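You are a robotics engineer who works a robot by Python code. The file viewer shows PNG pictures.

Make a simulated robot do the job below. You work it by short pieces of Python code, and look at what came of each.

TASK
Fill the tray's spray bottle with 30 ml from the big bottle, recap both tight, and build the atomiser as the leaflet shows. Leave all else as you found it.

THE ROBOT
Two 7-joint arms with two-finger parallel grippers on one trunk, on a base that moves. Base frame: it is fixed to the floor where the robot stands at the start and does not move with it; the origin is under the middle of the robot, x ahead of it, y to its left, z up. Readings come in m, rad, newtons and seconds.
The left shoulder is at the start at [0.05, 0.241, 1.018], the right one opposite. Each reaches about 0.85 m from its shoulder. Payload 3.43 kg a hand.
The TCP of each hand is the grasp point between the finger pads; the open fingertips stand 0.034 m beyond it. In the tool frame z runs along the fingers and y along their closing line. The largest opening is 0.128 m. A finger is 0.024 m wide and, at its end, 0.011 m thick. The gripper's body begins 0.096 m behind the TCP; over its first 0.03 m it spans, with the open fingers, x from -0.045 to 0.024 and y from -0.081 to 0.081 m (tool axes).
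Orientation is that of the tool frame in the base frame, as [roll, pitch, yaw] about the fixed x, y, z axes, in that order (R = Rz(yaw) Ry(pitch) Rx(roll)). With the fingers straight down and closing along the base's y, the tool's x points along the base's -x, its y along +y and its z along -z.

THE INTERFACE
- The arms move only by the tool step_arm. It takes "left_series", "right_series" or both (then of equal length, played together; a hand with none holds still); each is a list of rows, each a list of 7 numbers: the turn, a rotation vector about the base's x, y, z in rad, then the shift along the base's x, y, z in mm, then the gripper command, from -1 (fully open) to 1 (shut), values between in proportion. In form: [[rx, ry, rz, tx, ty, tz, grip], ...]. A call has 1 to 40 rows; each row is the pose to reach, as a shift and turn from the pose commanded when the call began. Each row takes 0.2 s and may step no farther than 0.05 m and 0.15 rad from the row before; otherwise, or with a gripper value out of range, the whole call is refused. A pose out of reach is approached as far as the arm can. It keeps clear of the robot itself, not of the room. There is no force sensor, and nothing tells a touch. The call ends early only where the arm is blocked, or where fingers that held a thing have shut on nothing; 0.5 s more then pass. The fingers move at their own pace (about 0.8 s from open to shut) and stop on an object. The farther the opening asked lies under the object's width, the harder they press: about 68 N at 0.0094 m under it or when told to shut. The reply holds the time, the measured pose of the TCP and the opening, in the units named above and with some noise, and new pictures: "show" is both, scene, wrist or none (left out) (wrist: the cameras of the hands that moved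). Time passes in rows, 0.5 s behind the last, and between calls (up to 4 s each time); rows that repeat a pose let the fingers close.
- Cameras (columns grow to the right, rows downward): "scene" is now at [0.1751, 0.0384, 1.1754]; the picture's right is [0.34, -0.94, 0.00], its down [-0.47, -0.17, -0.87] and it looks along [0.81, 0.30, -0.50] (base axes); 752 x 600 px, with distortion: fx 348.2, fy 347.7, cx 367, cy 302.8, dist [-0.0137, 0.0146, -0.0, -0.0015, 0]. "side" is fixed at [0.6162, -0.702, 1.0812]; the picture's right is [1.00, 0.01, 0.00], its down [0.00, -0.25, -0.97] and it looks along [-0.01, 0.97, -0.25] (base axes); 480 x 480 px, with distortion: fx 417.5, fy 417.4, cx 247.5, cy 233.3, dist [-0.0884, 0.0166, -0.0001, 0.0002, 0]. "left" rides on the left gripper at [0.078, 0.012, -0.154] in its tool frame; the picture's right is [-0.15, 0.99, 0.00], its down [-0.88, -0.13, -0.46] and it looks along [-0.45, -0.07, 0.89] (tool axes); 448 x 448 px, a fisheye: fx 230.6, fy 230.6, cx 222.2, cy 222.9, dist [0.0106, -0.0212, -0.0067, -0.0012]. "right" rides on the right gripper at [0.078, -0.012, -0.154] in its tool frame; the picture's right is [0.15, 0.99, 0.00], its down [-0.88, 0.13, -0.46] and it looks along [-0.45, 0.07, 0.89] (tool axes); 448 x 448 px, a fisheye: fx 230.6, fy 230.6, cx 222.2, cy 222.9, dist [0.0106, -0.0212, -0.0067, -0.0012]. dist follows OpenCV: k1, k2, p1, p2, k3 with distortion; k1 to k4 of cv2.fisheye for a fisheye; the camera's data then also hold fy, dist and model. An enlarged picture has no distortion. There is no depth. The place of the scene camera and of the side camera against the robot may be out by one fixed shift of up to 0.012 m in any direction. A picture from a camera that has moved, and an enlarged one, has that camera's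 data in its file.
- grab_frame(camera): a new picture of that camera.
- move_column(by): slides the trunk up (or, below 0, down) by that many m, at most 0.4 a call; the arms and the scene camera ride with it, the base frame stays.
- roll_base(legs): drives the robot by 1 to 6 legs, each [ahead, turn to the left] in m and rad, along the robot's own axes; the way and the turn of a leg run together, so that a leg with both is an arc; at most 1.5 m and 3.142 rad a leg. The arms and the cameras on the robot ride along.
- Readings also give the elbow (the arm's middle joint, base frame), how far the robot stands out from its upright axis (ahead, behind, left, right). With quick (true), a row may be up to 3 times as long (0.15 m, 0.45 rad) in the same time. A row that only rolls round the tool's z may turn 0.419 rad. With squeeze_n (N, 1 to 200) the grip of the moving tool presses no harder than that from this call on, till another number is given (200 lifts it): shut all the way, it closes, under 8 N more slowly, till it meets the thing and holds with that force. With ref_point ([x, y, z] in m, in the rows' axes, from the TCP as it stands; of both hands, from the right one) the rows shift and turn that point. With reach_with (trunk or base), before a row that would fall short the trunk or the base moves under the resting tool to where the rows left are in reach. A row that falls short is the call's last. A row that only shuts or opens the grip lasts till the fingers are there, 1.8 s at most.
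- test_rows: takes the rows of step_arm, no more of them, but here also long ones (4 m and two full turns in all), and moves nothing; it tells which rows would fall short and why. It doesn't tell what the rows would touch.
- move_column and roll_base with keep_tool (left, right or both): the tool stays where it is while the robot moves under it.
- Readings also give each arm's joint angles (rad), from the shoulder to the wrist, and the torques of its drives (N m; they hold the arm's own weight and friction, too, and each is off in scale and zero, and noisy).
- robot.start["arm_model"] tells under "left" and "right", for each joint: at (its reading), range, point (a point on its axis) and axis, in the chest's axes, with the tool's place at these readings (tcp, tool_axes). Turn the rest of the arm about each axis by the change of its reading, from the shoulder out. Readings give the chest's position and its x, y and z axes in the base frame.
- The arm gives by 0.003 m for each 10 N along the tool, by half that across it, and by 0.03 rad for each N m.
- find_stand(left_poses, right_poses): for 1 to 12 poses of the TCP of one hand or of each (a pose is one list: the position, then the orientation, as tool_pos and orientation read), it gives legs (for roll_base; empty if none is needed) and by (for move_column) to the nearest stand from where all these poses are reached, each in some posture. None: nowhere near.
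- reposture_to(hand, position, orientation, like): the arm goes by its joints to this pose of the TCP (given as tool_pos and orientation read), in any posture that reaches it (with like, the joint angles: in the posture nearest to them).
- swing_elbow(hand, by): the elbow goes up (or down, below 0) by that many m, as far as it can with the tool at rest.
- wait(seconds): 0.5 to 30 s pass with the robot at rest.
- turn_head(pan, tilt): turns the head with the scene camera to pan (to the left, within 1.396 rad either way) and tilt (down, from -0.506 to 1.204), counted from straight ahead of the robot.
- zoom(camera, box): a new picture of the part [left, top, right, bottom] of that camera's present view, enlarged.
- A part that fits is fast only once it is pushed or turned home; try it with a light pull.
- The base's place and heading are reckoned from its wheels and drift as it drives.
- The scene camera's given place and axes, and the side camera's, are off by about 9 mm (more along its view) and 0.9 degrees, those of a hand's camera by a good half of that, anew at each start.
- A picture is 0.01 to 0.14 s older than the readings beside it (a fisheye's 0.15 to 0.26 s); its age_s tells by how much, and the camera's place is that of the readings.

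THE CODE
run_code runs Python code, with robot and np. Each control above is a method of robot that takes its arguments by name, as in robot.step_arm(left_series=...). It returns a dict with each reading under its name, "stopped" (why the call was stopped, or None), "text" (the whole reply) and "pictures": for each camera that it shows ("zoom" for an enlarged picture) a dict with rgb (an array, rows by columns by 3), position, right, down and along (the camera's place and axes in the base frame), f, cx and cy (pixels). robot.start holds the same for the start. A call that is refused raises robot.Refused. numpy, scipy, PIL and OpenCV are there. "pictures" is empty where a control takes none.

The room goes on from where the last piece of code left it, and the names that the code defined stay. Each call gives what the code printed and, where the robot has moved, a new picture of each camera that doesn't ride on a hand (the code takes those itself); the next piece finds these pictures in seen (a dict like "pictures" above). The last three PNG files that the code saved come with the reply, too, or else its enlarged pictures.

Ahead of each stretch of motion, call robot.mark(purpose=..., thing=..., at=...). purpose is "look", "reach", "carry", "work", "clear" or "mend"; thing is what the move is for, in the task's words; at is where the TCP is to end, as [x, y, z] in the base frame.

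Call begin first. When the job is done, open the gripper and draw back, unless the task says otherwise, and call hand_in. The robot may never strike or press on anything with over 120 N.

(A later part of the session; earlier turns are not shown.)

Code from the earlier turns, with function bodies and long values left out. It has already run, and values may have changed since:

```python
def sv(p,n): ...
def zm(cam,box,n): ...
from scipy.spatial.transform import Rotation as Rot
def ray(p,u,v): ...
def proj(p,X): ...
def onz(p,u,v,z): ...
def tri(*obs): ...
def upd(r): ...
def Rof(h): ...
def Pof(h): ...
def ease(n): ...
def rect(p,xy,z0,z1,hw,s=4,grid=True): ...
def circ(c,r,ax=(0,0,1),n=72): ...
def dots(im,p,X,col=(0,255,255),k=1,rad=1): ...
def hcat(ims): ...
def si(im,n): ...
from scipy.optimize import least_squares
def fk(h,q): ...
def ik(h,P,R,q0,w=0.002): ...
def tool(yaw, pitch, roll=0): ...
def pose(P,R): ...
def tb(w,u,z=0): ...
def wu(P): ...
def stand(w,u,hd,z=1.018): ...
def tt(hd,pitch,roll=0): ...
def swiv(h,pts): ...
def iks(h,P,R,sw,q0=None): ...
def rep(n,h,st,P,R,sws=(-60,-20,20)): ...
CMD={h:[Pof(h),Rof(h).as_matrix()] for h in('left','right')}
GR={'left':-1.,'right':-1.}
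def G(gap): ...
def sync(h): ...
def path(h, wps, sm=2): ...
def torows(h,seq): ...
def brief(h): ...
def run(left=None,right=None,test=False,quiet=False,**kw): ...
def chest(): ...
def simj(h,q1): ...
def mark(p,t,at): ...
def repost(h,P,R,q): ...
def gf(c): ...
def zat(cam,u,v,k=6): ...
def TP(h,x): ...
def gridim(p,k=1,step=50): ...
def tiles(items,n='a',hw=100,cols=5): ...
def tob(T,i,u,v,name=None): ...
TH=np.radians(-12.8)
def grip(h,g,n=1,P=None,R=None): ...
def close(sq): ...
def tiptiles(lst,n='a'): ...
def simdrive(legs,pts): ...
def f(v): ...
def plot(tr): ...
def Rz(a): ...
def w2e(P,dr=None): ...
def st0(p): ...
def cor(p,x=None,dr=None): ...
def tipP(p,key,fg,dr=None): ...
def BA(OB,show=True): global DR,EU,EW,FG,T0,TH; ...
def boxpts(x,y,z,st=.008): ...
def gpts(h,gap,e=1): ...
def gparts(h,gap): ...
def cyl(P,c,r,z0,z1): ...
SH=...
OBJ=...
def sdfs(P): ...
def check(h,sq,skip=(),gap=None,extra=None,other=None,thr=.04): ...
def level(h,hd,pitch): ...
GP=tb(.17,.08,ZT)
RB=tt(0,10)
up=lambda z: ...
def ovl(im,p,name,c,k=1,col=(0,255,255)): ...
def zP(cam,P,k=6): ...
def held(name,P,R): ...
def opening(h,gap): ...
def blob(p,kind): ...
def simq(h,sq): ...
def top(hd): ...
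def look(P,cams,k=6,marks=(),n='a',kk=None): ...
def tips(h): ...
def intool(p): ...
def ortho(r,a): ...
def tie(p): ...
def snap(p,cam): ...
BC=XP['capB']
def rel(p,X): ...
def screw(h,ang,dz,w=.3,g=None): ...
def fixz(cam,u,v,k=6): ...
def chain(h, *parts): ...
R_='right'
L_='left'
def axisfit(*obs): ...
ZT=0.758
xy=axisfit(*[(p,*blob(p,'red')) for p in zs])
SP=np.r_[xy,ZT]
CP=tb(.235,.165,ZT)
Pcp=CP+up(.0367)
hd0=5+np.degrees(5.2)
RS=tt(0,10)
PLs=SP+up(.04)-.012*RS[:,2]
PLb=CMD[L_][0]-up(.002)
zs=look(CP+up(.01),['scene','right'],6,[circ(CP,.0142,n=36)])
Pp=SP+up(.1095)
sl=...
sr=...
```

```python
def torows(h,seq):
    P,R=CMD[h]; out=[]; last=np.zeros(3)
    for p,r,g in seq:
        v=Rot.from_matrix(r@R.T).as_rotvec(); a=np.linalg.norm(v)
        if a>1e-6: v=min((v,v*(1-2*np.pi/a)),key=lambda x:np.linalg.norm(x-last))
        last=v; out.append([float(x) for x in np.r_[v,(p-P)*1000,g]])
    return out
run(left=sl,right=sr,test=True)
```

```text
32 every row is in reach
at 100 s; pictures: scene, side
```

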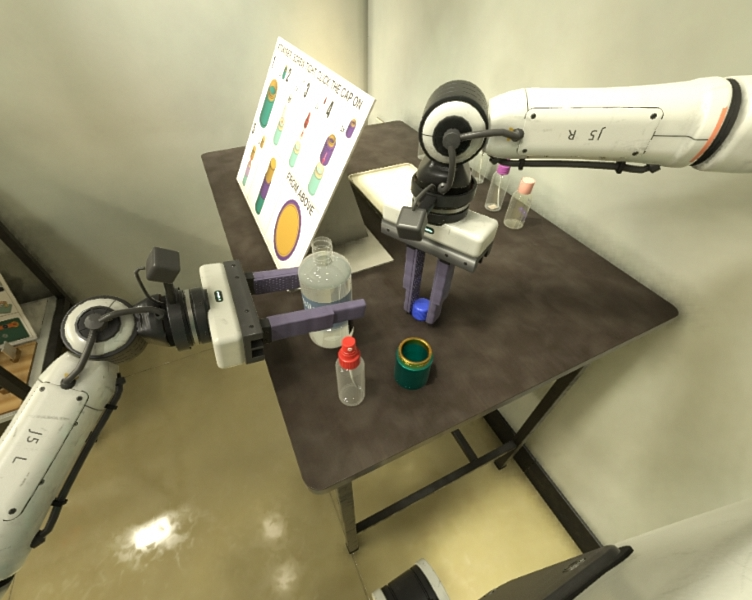

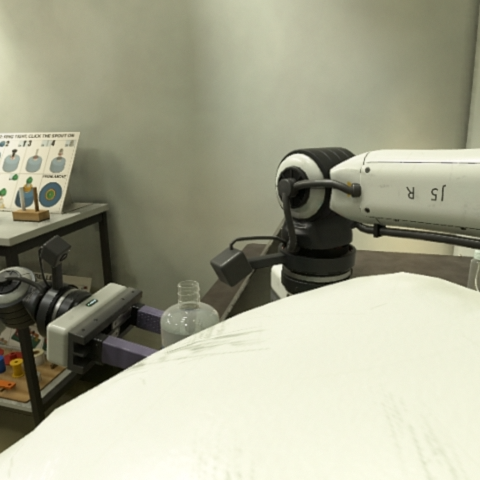

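```python
mark('reach','spray bottle',Pp)
run(left=sl,right=sr)
zs=look(SP+up(.06),['left','scene','right'],4,[np.vstack([circ(SP+up(z),.0117,n=36) for z in(.0735,.0875)]),np.vstack([tips(L_),tips(R_)])])
for p in(zs[0],zs[2]):
    o,d=ray(cor(p),*blob(p,'red')); print(p['cam'],rel(p,o+d*((SP+up(.09)-o)@d)))
```

```text
left P [ 0.4877 -0.3845  0.7993] wu [0.0747 0.0832] err mm [-0.7  0.2 -0.8] rot err [ 0.002 -0.001  0.001] gap 0.0563
   q [0.412, 0.328, -0.757, 1.881, -1.567, 0.913, -0.953] tq [8.82, -1.5, 3.79, 5.23, 0.67, -0.6, 0.05] elbow [-0.359 -0.123] 0.7521 chest z 1.0194 t 107.7
right P [ 0.5001 -0.3888  0.8675] wu [0.0877 0.0814] err mm [ 0.1 -1.8 -0. ] rot err [ 0.003 -0.001  0.001] gap 0.0432
   q [2.253, 0.613, -2.032, 2.1, -1.101, 1.288, 2.484] tq [13.45, -0.64, 3.25, -1.72, -0.16, -0.08, -0.02] elbow [0.366 0.001] 1.178 chest z 1.0194 t 107.7
left [0.0491 0.0004 0.004 ]
right [ 0.0002 -0.0016  0.0211]
at 108 s; pictures: scene, side, a.png
```

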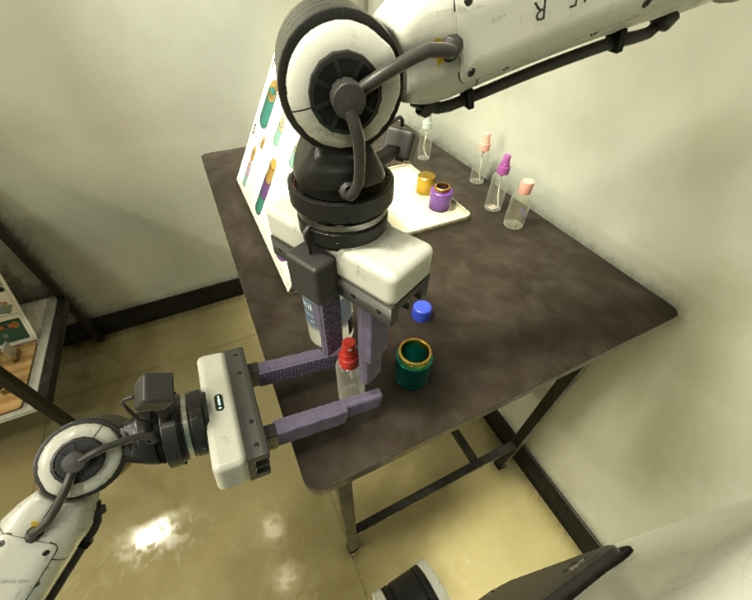

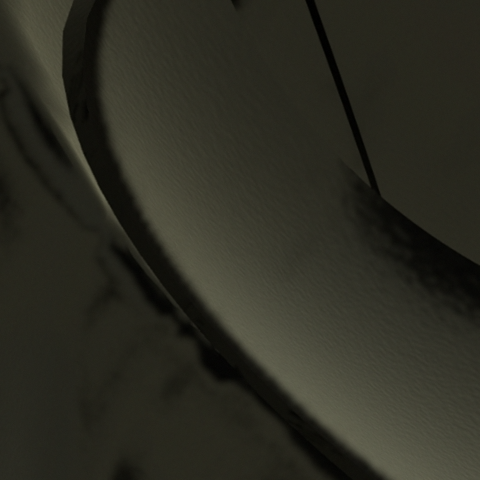

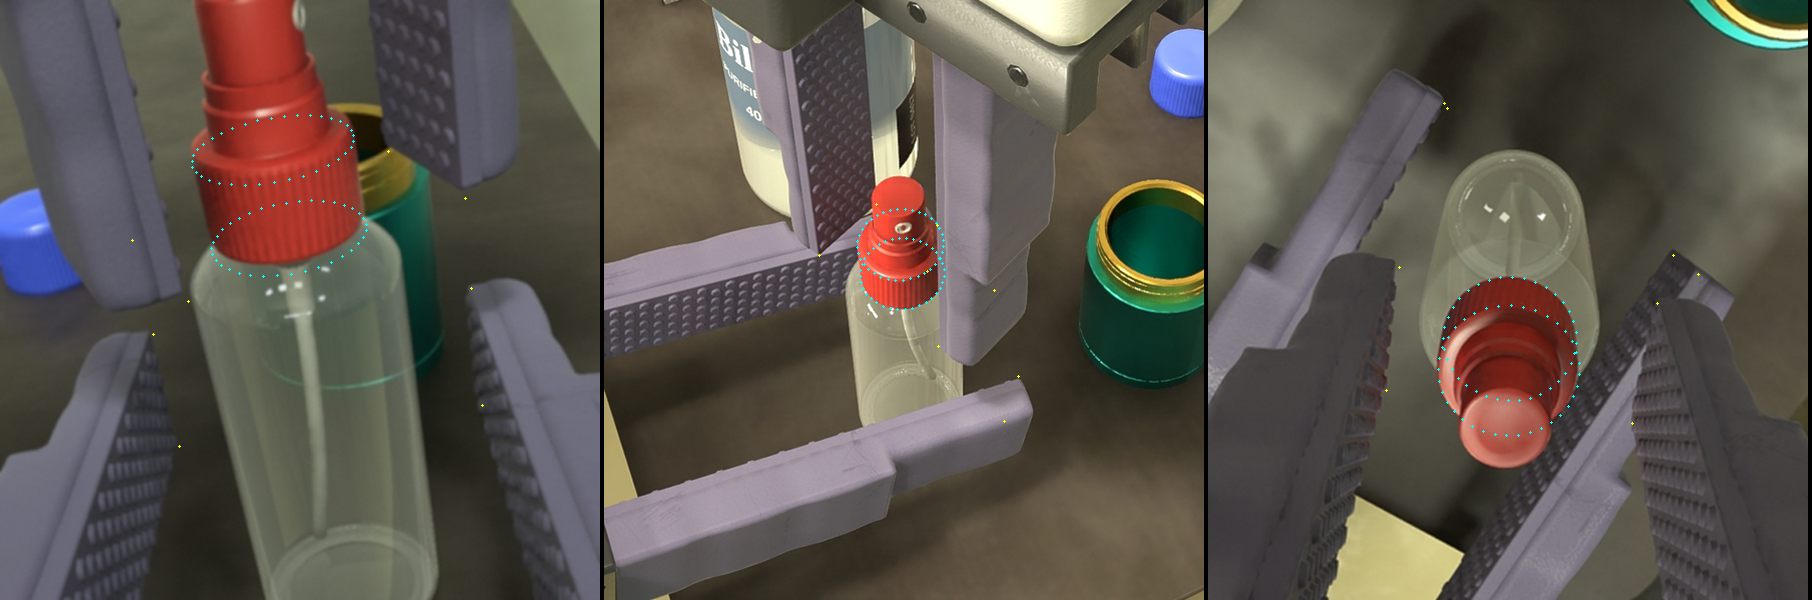

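```python
CMD[R_][0]=CMD[R_][0]+[-.0001,-.0012,.0002]; CMD[L_][0]=CMD[L_][0]+[0,.0004,.0004]
mark('work','spray bottle pump',Pp)
run(left=[(PLs,RS,1.)],right=[(Pp,CMD[R_][1],GR[R_])],squeeze_n=30,quiet=True)
run(right=grip(R_,1.),squeeze_n=50); brief(L_)
a=zat('left',218,185,5)
run(right=screw(R_,5.2,.0038)); brief(L_)
b=zat('left',218,185,5); si(hcat([gridim(a,2),gridim(b,2)]),'a')
```

```text
right P [ 0.4998 -0.3876  0.8675] wu [0.0871 0.0825] err mm [-0.2 -0.6  0. ] rot err [ 0.005 -0.001  0.001] gap 0.0223
   q [2.251, 0.611, -2.032, 2.096, -1.103, 1.288, 2.482] tq [13.79, -1.0, 3.81, -1.92, -0.05, 0.06, -0.02] elbow [0.366 0.001] 1.178 chest z 1.0194 t 110.8
left P [ 0.4882 -0.385   0.7994] wu [0.0752 0.0828] err mm [-0.2 -0.3 -0.7] rot err [ 0.003 -0.001  0.003] gap 0.0319
   q [0.41, 0.328, -0.759, 1.883, -1.571, 0.911, -0.951] tq [8.81, -0.97, 3.97, 5.07, 0.66, -0.69, 0.05] elbow [-0.359 -0.123] 0.7521 chest z 1.0194 t 110.8
right P [ 0.4995 -0.3875  0.8724] wu [0.0868 0.0826] err mm [-0.5 -0.5  1.1] rot err [ 0.004 -0.004 -0.001] gap 0.0223
   q [1.792, 0.682, -1.504, 2.093, -1.321, 1.663, -2.58] tq [15.22, -1.43, 5.13, -0.81, 0.18, -0.17, -0.13] elbow [0.381 0.037] 1.0779 chest z 1.0185 t 115.2
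left P [ 0.4876 -0.3855  0.8011] wu [0.0747 0.0822] err mm [-0.8 -0.8  1. ] rot err [ 0.003 -0.005  0.002] gap 0.0319
   q [0.41, 0.33, -0.757, 1.887, -1.569, 0.911, -0.949] tq [7.98, -0.01, 3.44, 4.14, 0.11, -0.49, 0.1] elbow [-0.359 -0.122] 0.7505 chest z 1.0185 t 115.2
at 115 s; pictures: scene, side, a.png
```

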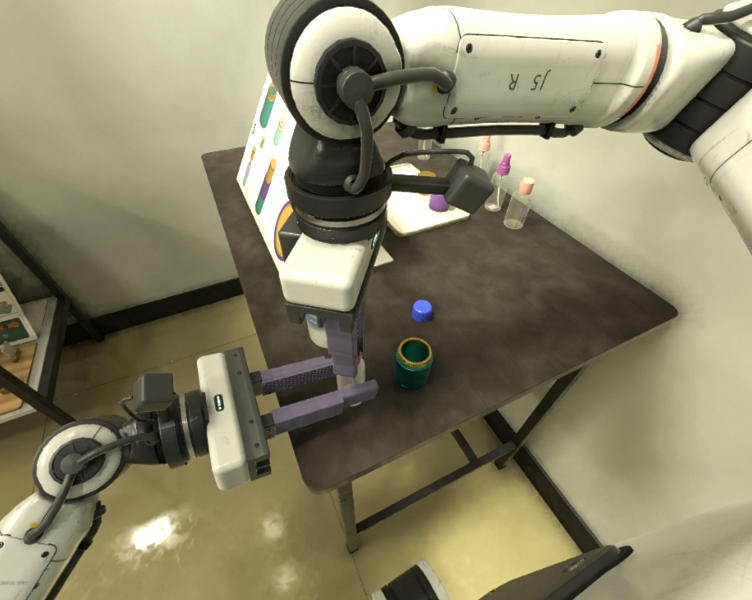

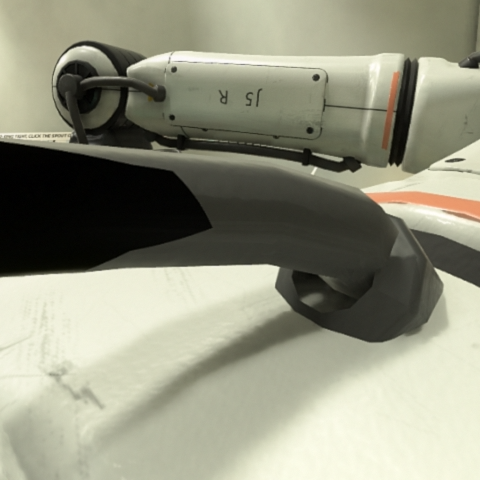

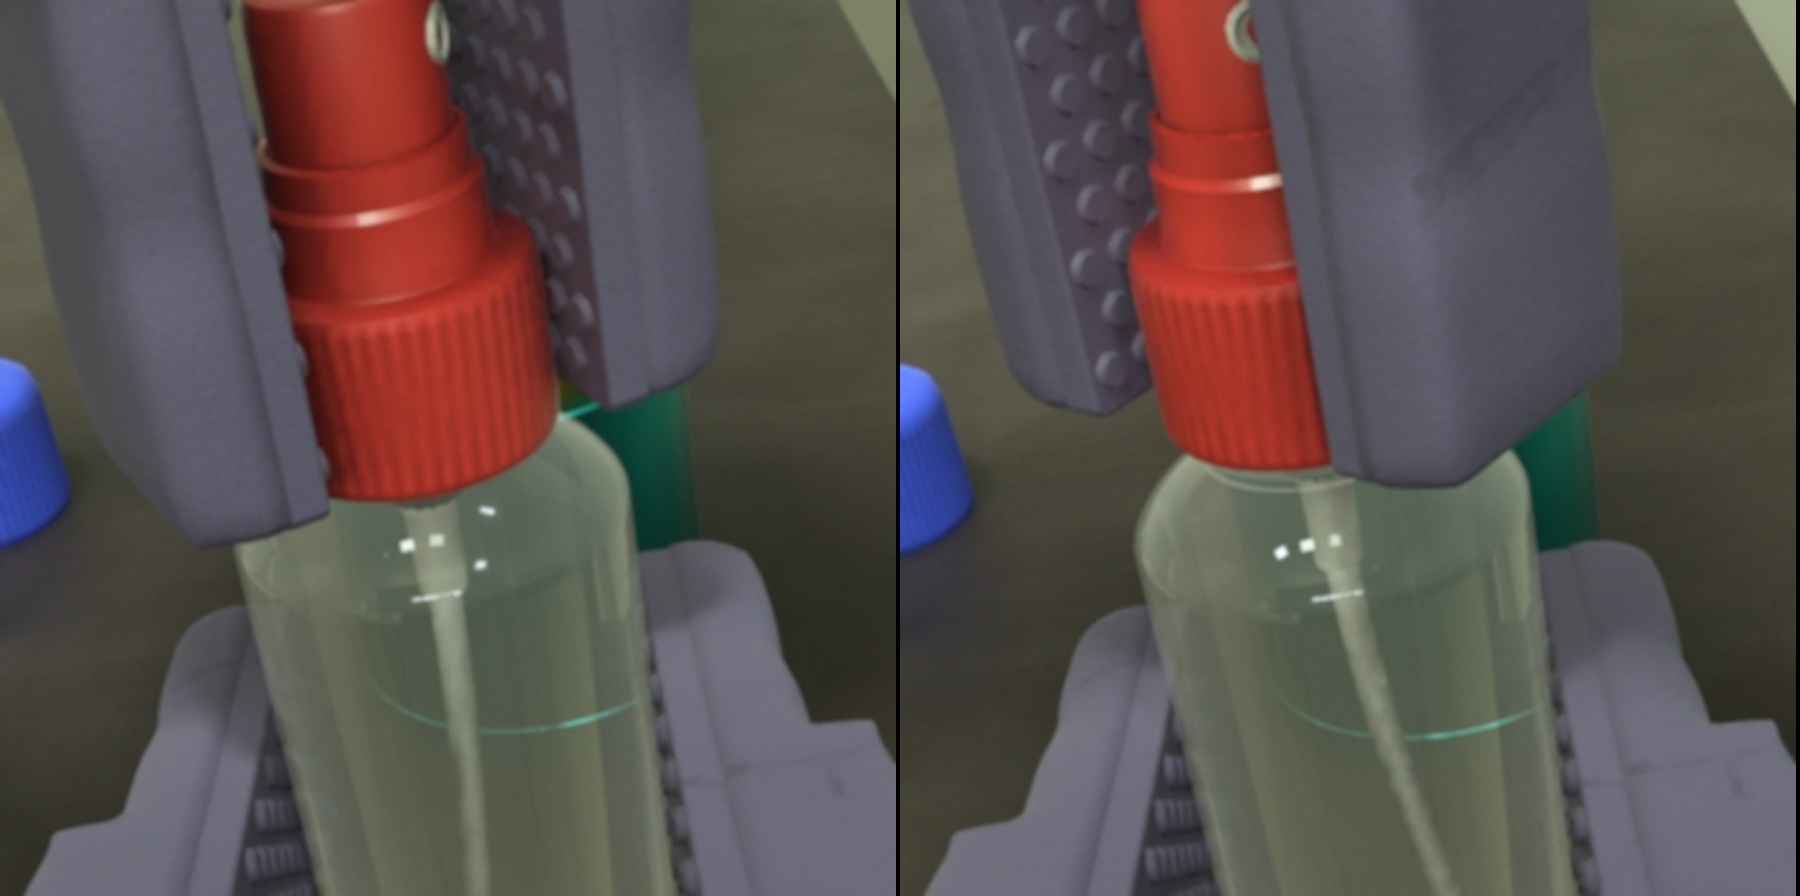

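```python
zs=look(GP+up(.03),['right','scene'],6,kk=1.5)
def fitcirc(p,pts,r=None,z=None,c0=None):
    q=cor(p)
    def f(x):
        zz=z if z is not None else x[2]; rr=r if r is not None else x[2]
        return [np.linalg.norm(onz(q,u,v,zz)[:2]-x[:2])-rr for u,v in pts]
    c0=np.mean([onz(q,u,v,z if z is not None else .8) for u,v in pts],0)
    s=least_squares(f,[c0[0],c0[1],.015 if z is not None else .8],x_scale=.01); print('circle',s.x,wu(s.x),np.round(s.fun*1e3,1)); return s.x
si(gridim(zs[0],2),'b')
```

```text
at 115 s; pictures: a.png, b.png
```

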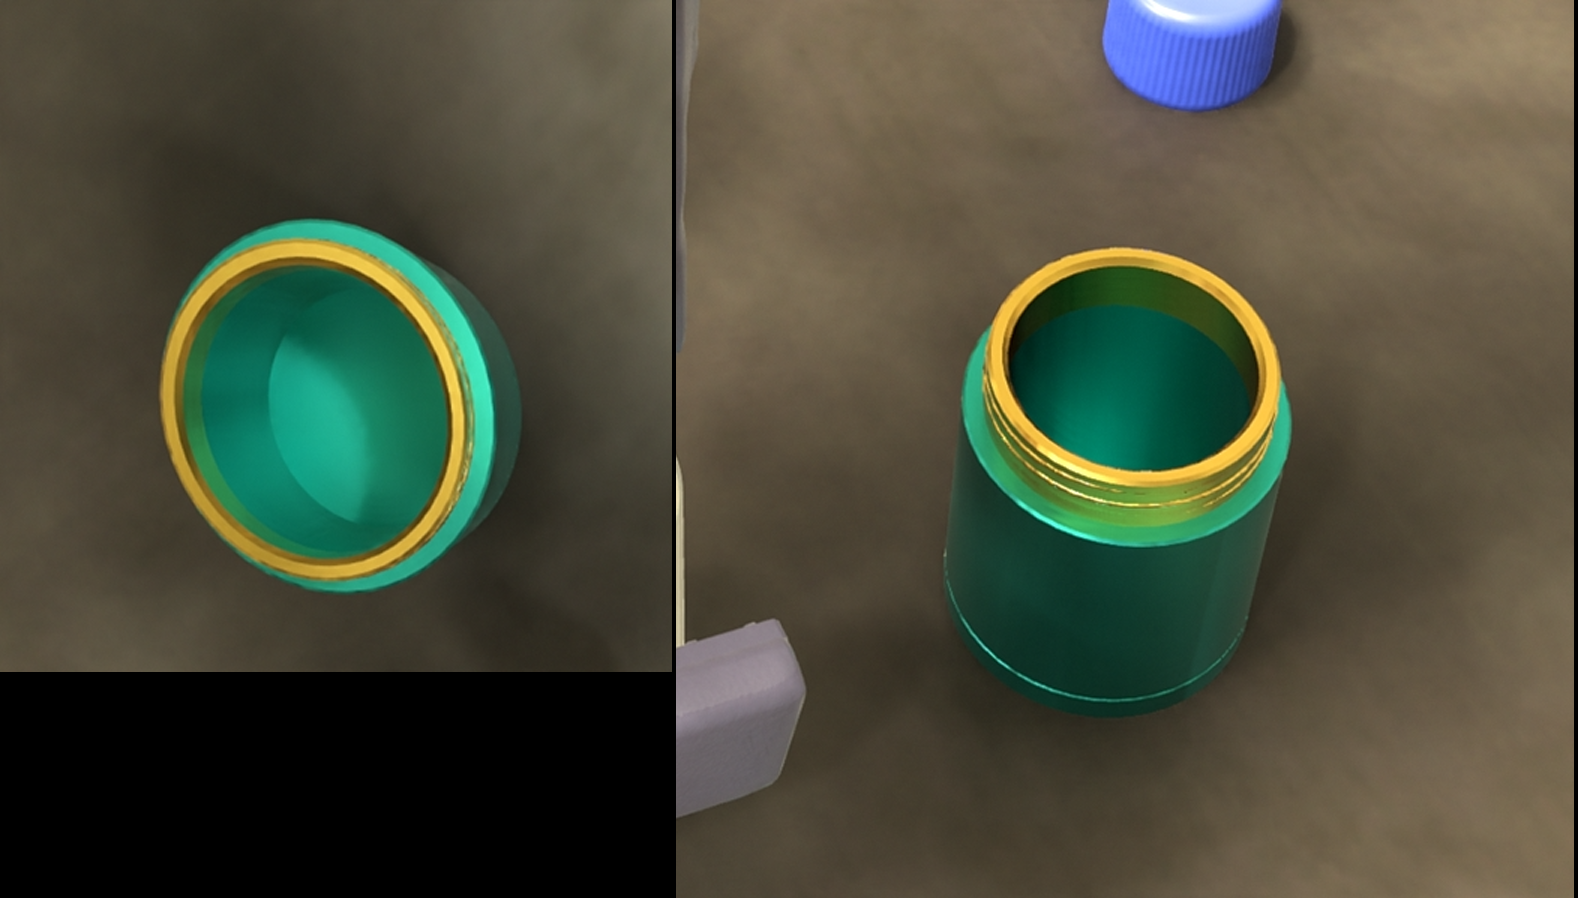

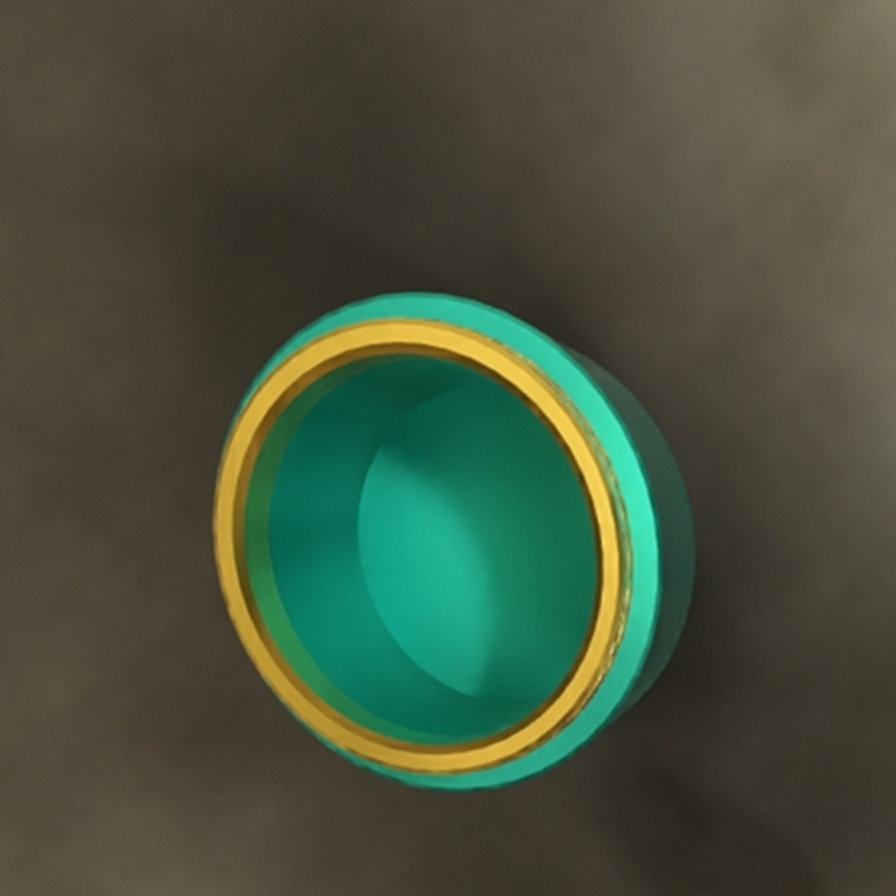

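```python
H=lambda L,k=2:[(u/k,v/k) for u,v in L]
c1=fitcirc(zs[0],H([(246,530),(415,354),(599,560),(440,745),(310,398),(310,676)]),z=ZT+.053)
c2=fitcirc(zs[0],H([(214,520),(400,318),(624,560),(440,774)]),z=ZT+.0533)
for zf in(.002,.004,.006,.008): print(zf,[round(float(np.linalg.norm(onz(cor(zs[0]),u,v,ZT+zf)[:2]-c1[:2])),4) for u,v in H([(358,530),(385,440),(400,640),(470,694)])])
print('outer bottom',[round(float(np.linalg.norm(onz(cor(zs[0]),695/2,545/2,ZT+zf)[:2]-c1[:2])),4) for zf in(-.003,0,.003)])
c3=fitcirc(zs[1],H([(985-676,365),(1125-676,248),(1280-676,375),(1140-676,488)],1.5),z=ZT+.0533)
```

```text
circle [ 0.5801 -0.4028  0.0167] [0.1689 0.0834] [ 0.5  0.2 -0.   0.2 -0.4 -0.4]
circle [ 0.5805 -0.4024  0.0196] [0.1692 0.0838] [ 0. -0.  0. -0.]
0.002 [0.018, 0.0177, 0.0173, 0.0171]
0.004 [0.0176, 0.0174, 0.0169, 0.0169]
0.006 [0.0171, 0.017, 0.0165, 0.0166]
0.008 [0.0167, 0.0167, 0.0161, 0.0164]
outer bottom [0.0217, 0.0219, 0.0221]
circle [ 0.5669 -0.3997  0.0198] [0.1553 0.0838] [ 0.1 -0.   0.1 -0.1]
at 115 s; pictures: none, as the robot has not moved
```

```python
c3=fitcirc(zs[1],H([(985-562,365),(1125-562,248),(1280-562,375),(1140-562,488)],1.5),z=ZT+.0533)
GP=np.r_[(c2[:2]+c3[:2])/2,ZT]; OBJ['green']=GP.copy()
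sq=chain(R_,lambda:grip(R_,G(.036)),lambda:screw(R_,-5.3,.0005,.38),lambda:grip(R_,1.))
run(right=sq); brief(L_)
a=zat('left',218,185,5)
run(right=screw(R_,5.3,.0045)); brief(L_)
b=zat('left',218,185,5); si(hcat([gridim(a,2),gridim(b,2)]),'a')
```

```text
circle [ 0.5794 -0.4087  0.0198] [0.1693 0.0775] [ 0. -0.  0. -0.]
right P [ 0.5005 -0.3881  0.875 ] wu [0.0879 0.0822] err mm [ 0.5 -1.1  3.2] rot err [ 0.     0.002 -0.002] gap 0.0224
   q [2.279, 0.6, -2.047, 2.084, -1.072, 1.285, 2.566] tq [14.05, -1.22, 3.78, -2.52, -0.19, -0.13, -0.1] elbow [ 0.366 -0.003] 1.1853 chest z 1.0185 t 120.6
left P [ 0.4877 -0.3848  0.8002] wu [0.0747 0.0829] err mm [-0.7 -0.1  0.1] rot err [ 0.001 -0.004  0.006] gap 0.0319
   q [0.412, 0.33, -0.759, 1.885, -1.571, 0.911, -0.948] tq [8.62, -1.28, 3.63, 5.28, 0.73, -0.55, 0.01] elbow [-0.357 -0.122] 0.7483 chest z 1.0185 t 120.6
right P [ 0.5003 -0.387   0.8774] wu [0.0875 0.0832] err mm [ 0.3 -0.   1.1] rot err [-0.006 -0.003  0.001] gap 0.0224
   q [1.801, 0.677, -1.494, 2.077, -1.302, 1.677, -2.587] tq [14.26, -0.74, 4.5, -0.98, -0.23, -0.12, -0.06] elbow [0.381 0.036] 1.0801 chest z 1.0177 t 125.1
left P [ 0.4877 -0.3849  0.8003] wu [0.0747 0.0828] err mm [-0.7 -0.2  0.2] rot err [ 0.002 -0.003  0.005] gap 0.0319
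   q [0.412, 0.33, -0.759, 1.887, -1.571, 0.911, -0.944] tq [8.71, -0.72, 3.79, 5.08, 0.73, -0.65, 0.01] elbow [-0.359 -0.121] 0.7501 chest z 1.0177 t 125.1
at 125 s; pictures: scene, side, a.png
```

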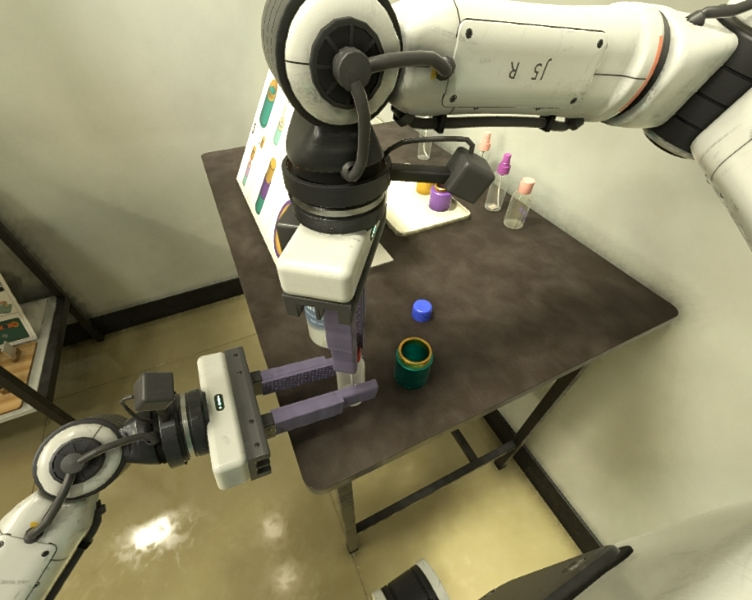

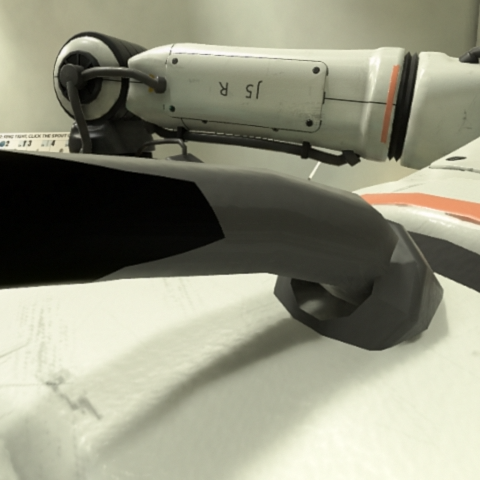

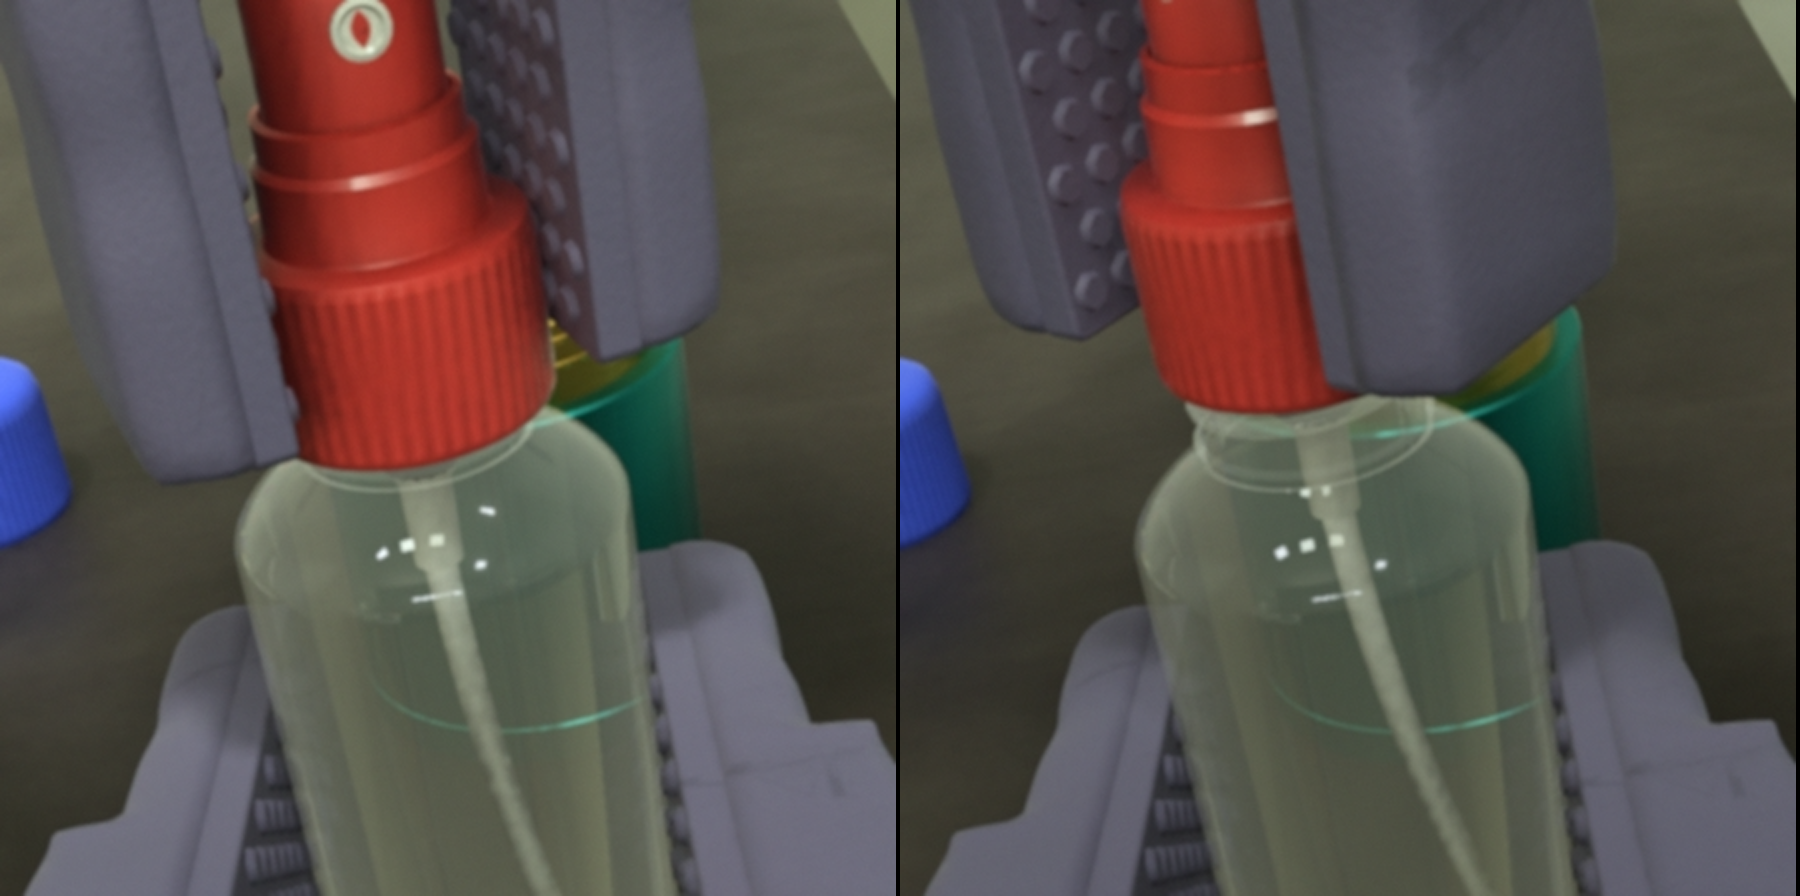

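```python
zs=look(SP+up(.035),['left','scene','right'],4.5)
si(hcat([rect(cor(p),SP,ZT-.025,ZT+.11,.025,6) for p in zs]),'b')
for p in zs: d=SP-cor(p)['position']; print(p['cam'],np.degrees(np.arctan2(d[1],d[0])-TH),np.degrees(np.arctan2(-d[2],np.hypot(*d[:2]))))
```

```text
left 4.539562495009677 44.05526213750526
scene 70.48058085625279 60.95755629010515
right 150.33965188777708 74.6209353467278
at 125 s; pictures: a.png, b.png
```

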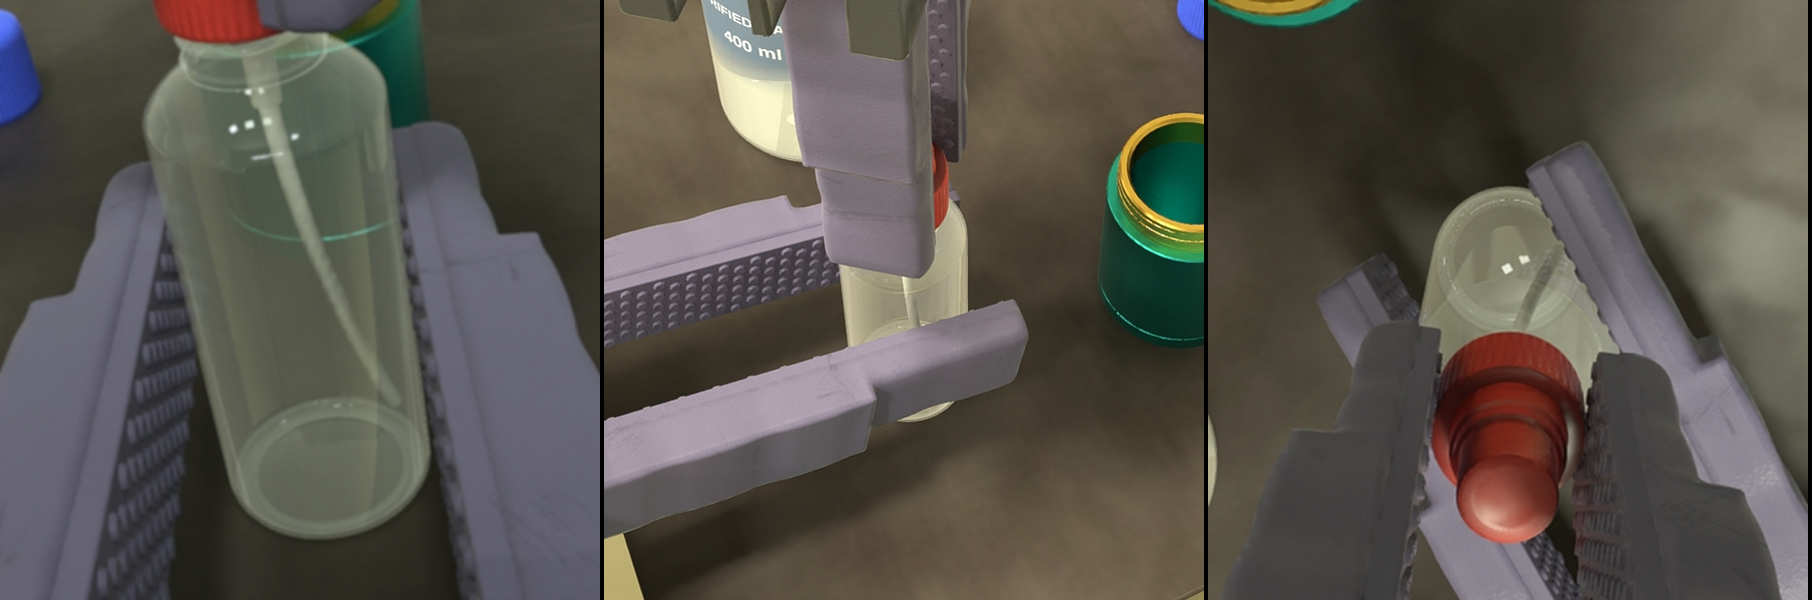

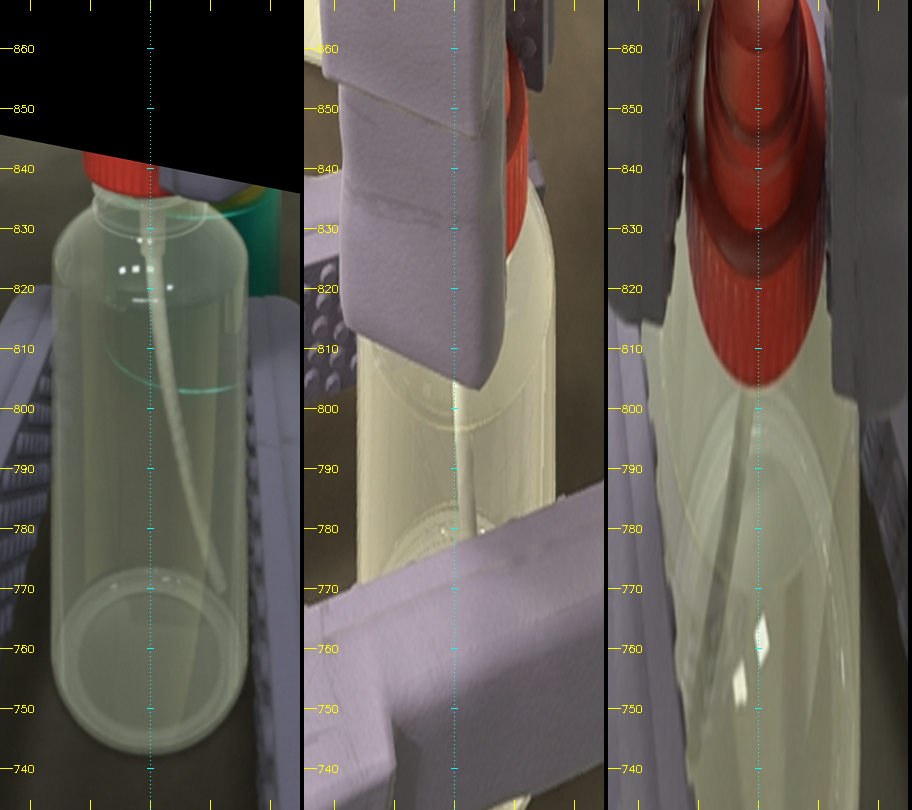

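```python
P0=CMD[R_][0].copy(); Rp=CMD[R_][1].copy(); PUMP_FREE=P0-SP
def dirh(hd): a=TH+np.radians(hd); return np.array([np.cos(a),np.sin(a),0])
td=dirh(-88)
PARK=tb(.25,.055,.94)
s=path(R_,[(P0+up(.02)-td*.0005,None,None,.012),(P0+up(.033)-td*.0025,None,None,.012),(P0+up(.047)-td*.006,None,None,.012),(P0+up(.066)-td*.011,None,None,.012),(P0+up(.092)-td*.012,None,None,.015)],sm=1.5)
mark('carry','spray bottle pump',PARK)
run(right=s); brief(L_)
zs=look(SP+up(.10),['left','scene','right'],4)
s2=path(R_,[(tb(.16,.07,.968),top(305),None,.03),(PARK,top(285),None,.03)]); check(R_,s2,gap=.0224,extra=np.array([[0,0,.107]]))
```

```text
right P [ 0.5005 -0.376   0.9695] wu [0.0855 0.094 ] err mm [-1.4 -0.9  1.2] rot err [-0.004 -0.001 -0.001] gap 0.0224
   q [1.951, 0.623, -1.396, 1.892, -1.134, 1.838, -2.648] tq [14.62, 0.31, 4.26, -2.08, -0.05, 0.0, -0.14] elbow [0.367 0.033] 1.1209 chest z 1.0177 t 127.4
left P [ 0.4878 -0.3849  0.8002] wu [0.0748 0.0828] err mm [-0.6 -0.2  0.1] rot err [ 0.002 -0.002  0.002] gap 0.0319
   q [0.412, 0.33, -0.759, 1.887, -1.571, 0.911, -0.944] tq [8.85, -0.96, 3.8, 5.14, 0.67, -0.62, 0.03] elbow [-0.359 -0.121] 0.7501 chest z 1.0177 t 127.4
right 8 {'spray': (0.0027, 0), 'green': (0.0396, 4)}
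at 127 s; pictures: scene, side, a.png
```

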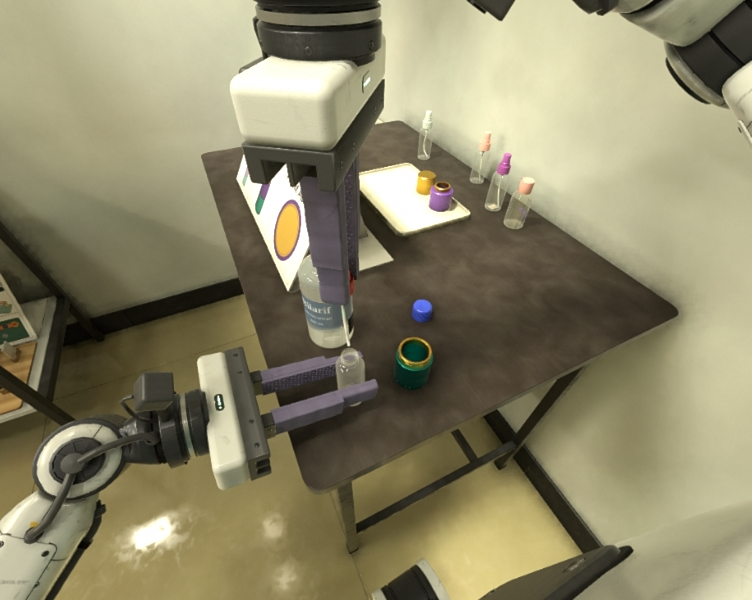

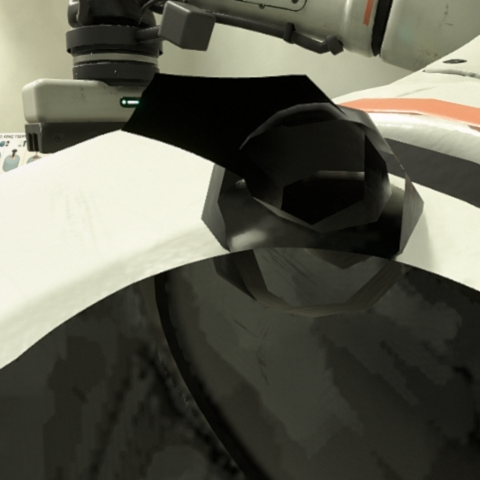

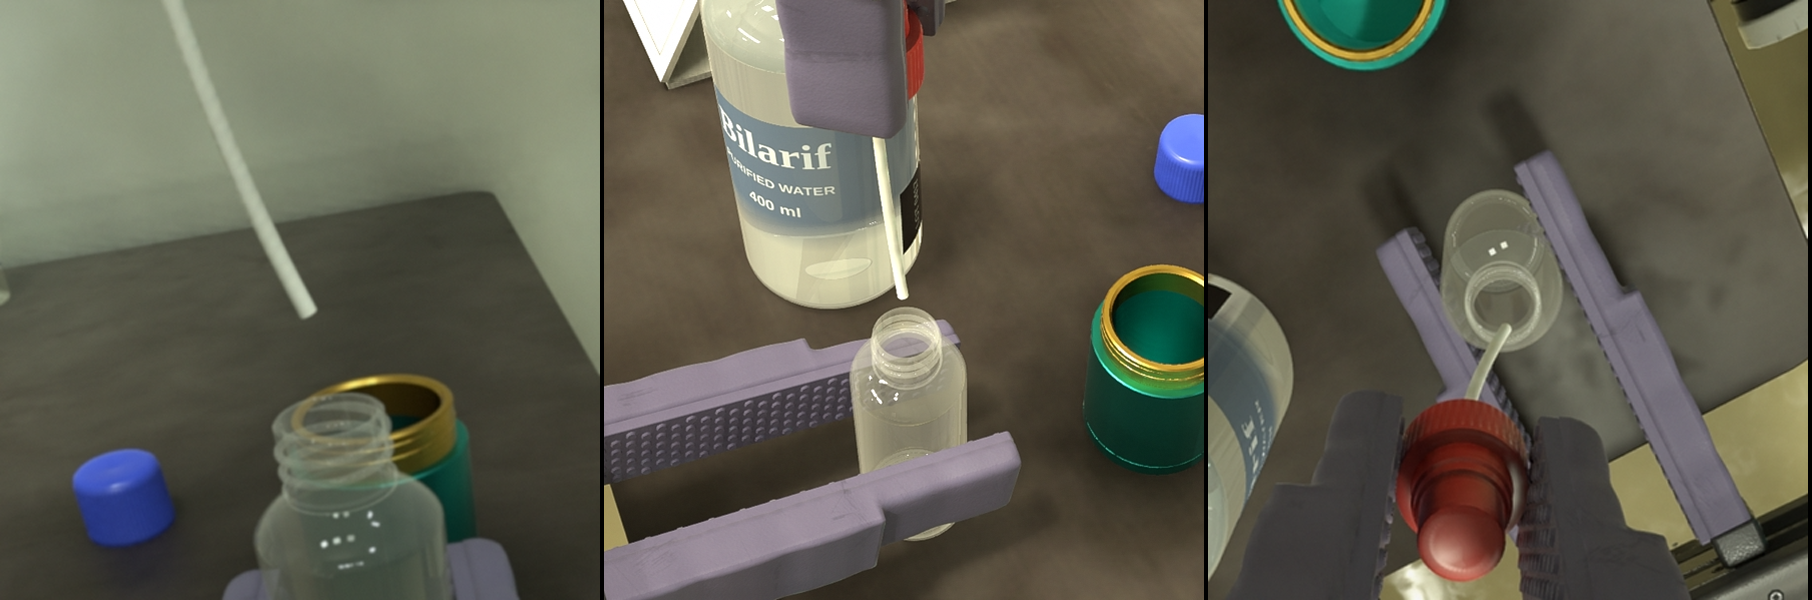

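```python
def px(zs,i,u,v):
    p=zs[i]; m=600/p['rgb'].shape[0]; off=(p['rgb'].shape[1]*m-600)//2
    if len(zs)>=4: u-=604*(i%2); v-=600*(i//2)
    else: u-=604*i
    return (cor(p),(u+off+.5)/m-.5,(v+.5)/m-.5)
X,res=tri(px(zs,0,308,315),px(zs,1,903,296),px(zs,2,1506,328)); TIP=Rp.T@(X-CMD[R_][0]); print('tip',X,res,TIP)
X,res=tri(px(zs,0,330,418),px(zs,1,906,335),px(zs,2,1502,305)); print('mouth',X,wu(X),res,wu(SP))
g=onz(*px(zs,0,373,411),ZT+.0533); print('green',wu(g),wu(tri(px(zs,0,373,411),px(zs,1,1166,320))[0]))
za_=zP('left',SP+up(.07),6); zb_=zP('left',SP+up(.012),6)
si(hcat([rect(cor(za_),SP,ZT+.04,ZT+.1,.022,12),rect(cor(zb_),SP,ZT-.02,ZT+.04,.022,12)]),'b')
```

```text
tip [ 0.4994 -0.3872  0.8614] [0.00046807248920204464, 0.0007706460258288976, 0.0004693526885768838] [0.0074 0.0099 0.1069]
mouth [ 0.5001 -0.3877  0.8443] [0.0875 0.0825] [0.0005951928339794917, 0.000809749223005205, 0.0002927906774929831] [0.0872 0.0831]
green [0.1686 0.0786] [0.1692 0.0779]
at 127 s; pictures: b.png
```

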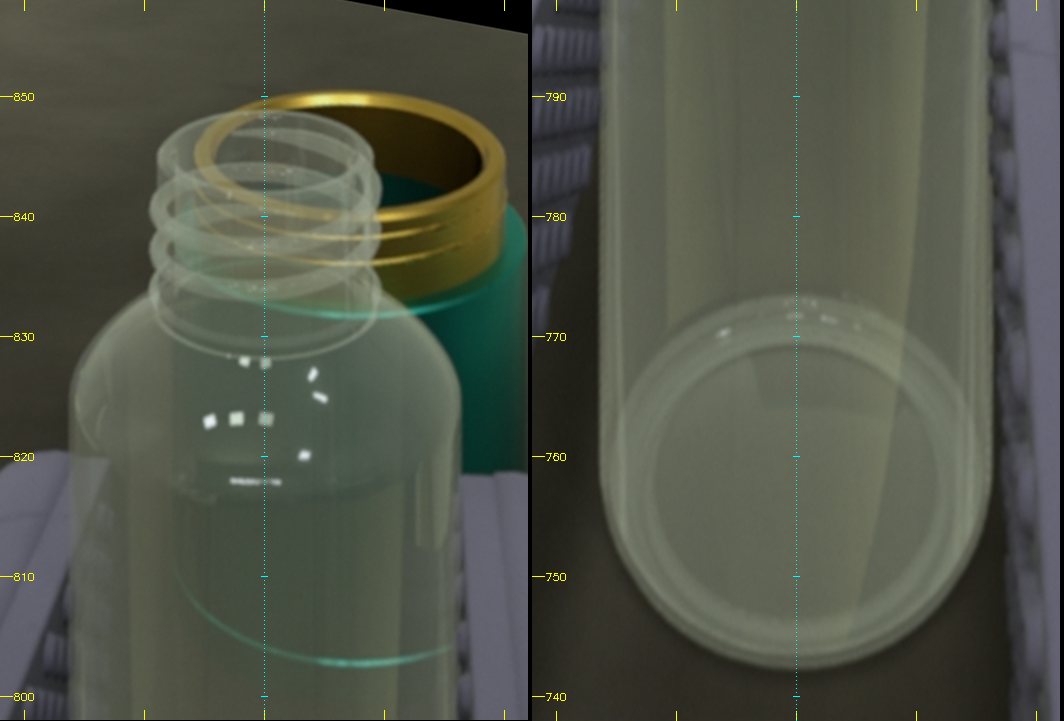

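```python
GP=tb(.1691,.078,ZT); OBJ['green']=GP.copy(); SH['spray']=[(.0163,0,.069),(.0135,.069,.073),(.0097,.073,.087)]
def rbig(z):
    z=np.asarray(z); return np.where(z<.117,.0318,np.where(z<.134,.0111+.0207*np.sqrt(np.clip(1-((z-.117)/.017)**2,0,1)),.0111))
gx,gy,gz=np.meshgrid(np.arange(-.032,.032,.0007),np.arange(-.032,.032,.0007),np.arange(.002,.161,.0007),indexing='ij'); m=np.hypot(gx,gy)<rbig(gz)-np.where(gz>.133,.0013,.0008); vx,vz=gx[m],gz[m]; dv=.7**3/1000
V0=(vz<.1175).sum()*dv; print('V0',V0,'full',len(vz)*dv)
def Vhold(t): t=np.radians(t); return ((vz-.161)*np.cos(t)-(vx-.0098)*np.sin(t)<0).sum()*dv
print([(t,round(V0-Vhold(t),1)) for t in range(60,80,1)])
PLb=OBJ['big']+up(.085); HB=.085
BPTS=np.vstack([circ(up(z),float(rbig(z))+(.001 if .137<z<.158 else 0),n=40) for z in np.r_[.001,.03,.06,.09,np.arange(.11,.1611,.0015)]])
BOFF=RB.T@(OBJ['big']-PLb); BROT=RB.T.copy()   # bottle base and axes in the tool frame
PD=-65; MOUTH=SP+up(.087)
def pourpose(th,back,dz,lat=0):
    d=dirh(PD); Rr=Rot.from_rotvec(np.cross([0,0,1],d)*np.radians(th)).as_matrix(); R=Rr@BROT.T
    lip=MOUTH-d*back+up(dz)+dirh(PD+90)*lat
    return lip-Rr@(up(.161)+d*.0111)-R@BOFF,R
def bext(): return BPTS@BROT.T+BOFF
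for a in[(30,.05,.085),(45,.03,.058),(62,.003,.019),(66,.003,.008),(69,.003,.0065),(76,.003,.0055)]:
    P,R=pourpose(*a); print(a,wu(P),P[2]); check(L_,[(P,R,1.)],skip=['big','otherhand'],gap=.0634,extra=bext(),thr=.03)
simq(L_,[(PLb,RB,1)]+[(*pourpose(t,.003,.02),1) for t in(20,40,60,76)])
sl=chain(L_,lambda:grip(L_,G(.058)),lambda:path(L_,[(PLs-.05*RS[:,2],None,None,.02),(tb(.005,.11,.822),None,G(.075),.03),(tb(.005,.188,.848),None,G(.088),.03),(PLb,RB,None,.022)],sm=2))
check(L_,sl,other=s2)
```

```text
V0 348.45541499999996 full 395.0128629999999
[(60, np.float64(-25.4)), (61, np.float64(-23.2)), (62, np.float64(-20.8)), (63, np.float64(-18.1)), (64, np.float64(-15.3)), (65, np.float64(-12.2)), (66, np.float64(-8.8)), (67, np.float64(-5.1)), (68, np.float64(-1.0)), (69, np.float64(3.5)), (70, np.float64(8.4)), (71, np.float64(13.9)), (72, np.float64(20.0)), (73, np.float64(26.9)), (74, np.float64(34.6)), (75, np.float64(43.5)), (76, np.float64(53.6)), (77, np.float64(64.6)), (78, np.float64(76.4)), (79, np.float64(88.7))]
(30, 0.05, 0.085) [0.0459 0.1716] 0.8697320693123826
left 1 {'table': (0.0231, 0)}
(45, 0.03, 0.058) [0.0484 0.1661] 0.857108769900993
left 1 {'table': (0.0173, 0)}
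(62, 0.003, 0.019) [0.0553 0.1514] 0.8381208795090064
left 1 {'table': (0.0127, 0), 'spray': (0.0108, 0)}
(66, 0.003, 0.008) [0.0546 0.1529] 0.8322283697060721
left 1 {'table': (0.0111, 0), 'spray': (0.0036, 0)}
(69, 0.003, 0.0065) [0.0542 0.1538] 0.834626778568676
left 1 {'table': (0.0169, 0), 'spray': (0.0028, 0)}
(76, 0.003, 0.0055) [0.0536 0.1551] 0.8428842184960887
left 1 {'spray': (0.0028, 0)}
q [ 0.76  0.37 -0.92  2.12 -2.37  1.04 -1.19] 0.0
left 14 {'table': (0.0244, 0), 'spray': (0.0127, 0), 'big': (0.0118, 11), 'leaflet': (0.0386, 13)}
at 127 s; pictures: none, as the robot has not moved
```

```python
mark('reach','big bottle',PLb)
run(left=close(sl),right=grip(R_,1.)+s2)
zs=look(OBJ['big']+up(.145),['left','scene','right'],5,[np.vstack([circ(OBJ['big']+up(.161),.0111,n=24),circ(OBJ['big']+up(.1175),.031,n=48)])])
zq=look(MOUTH,['left','scene','right'],6,[circ(MOUTH,.009,n=16)],n='b')
```

```text
left P [ 0.5358 -0.2861  0.8432] wu [0.1025 0.1891] err mm [ 2.3 -0.4  0.2] rot err [0.001 0.    0.003] gap 0.063
   q [0.716, 0.141, -0.733, 1.484, -1.459, 1.002, -1.011] tq [12.38, -2.13, 4.35, 4.94, 0.79, -0.56, 0.08] elbow [-0.308 -0.038] 0.7953 chest z 1.0196 t 132.9
right P [ 0.6529 -0.4464  0.9403] wu [0.2488 0.0549] err mm [-1.2  0.1  0.3] rot err [-0.006 -0.002  0.005] gap 0.0224
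   q [1.958, 1.204, -1.414, 2.176, -1.14, 1.909, -2.29] tq [10.44, -3.18, 3.44, -1.4, -0.08, 0.02, -0.05] elbow [ 0.492 -0.083] 1.0706 chest z 1.0196 t 132.9
at 133 s; pictures: scene, side, a.png, b.png
```

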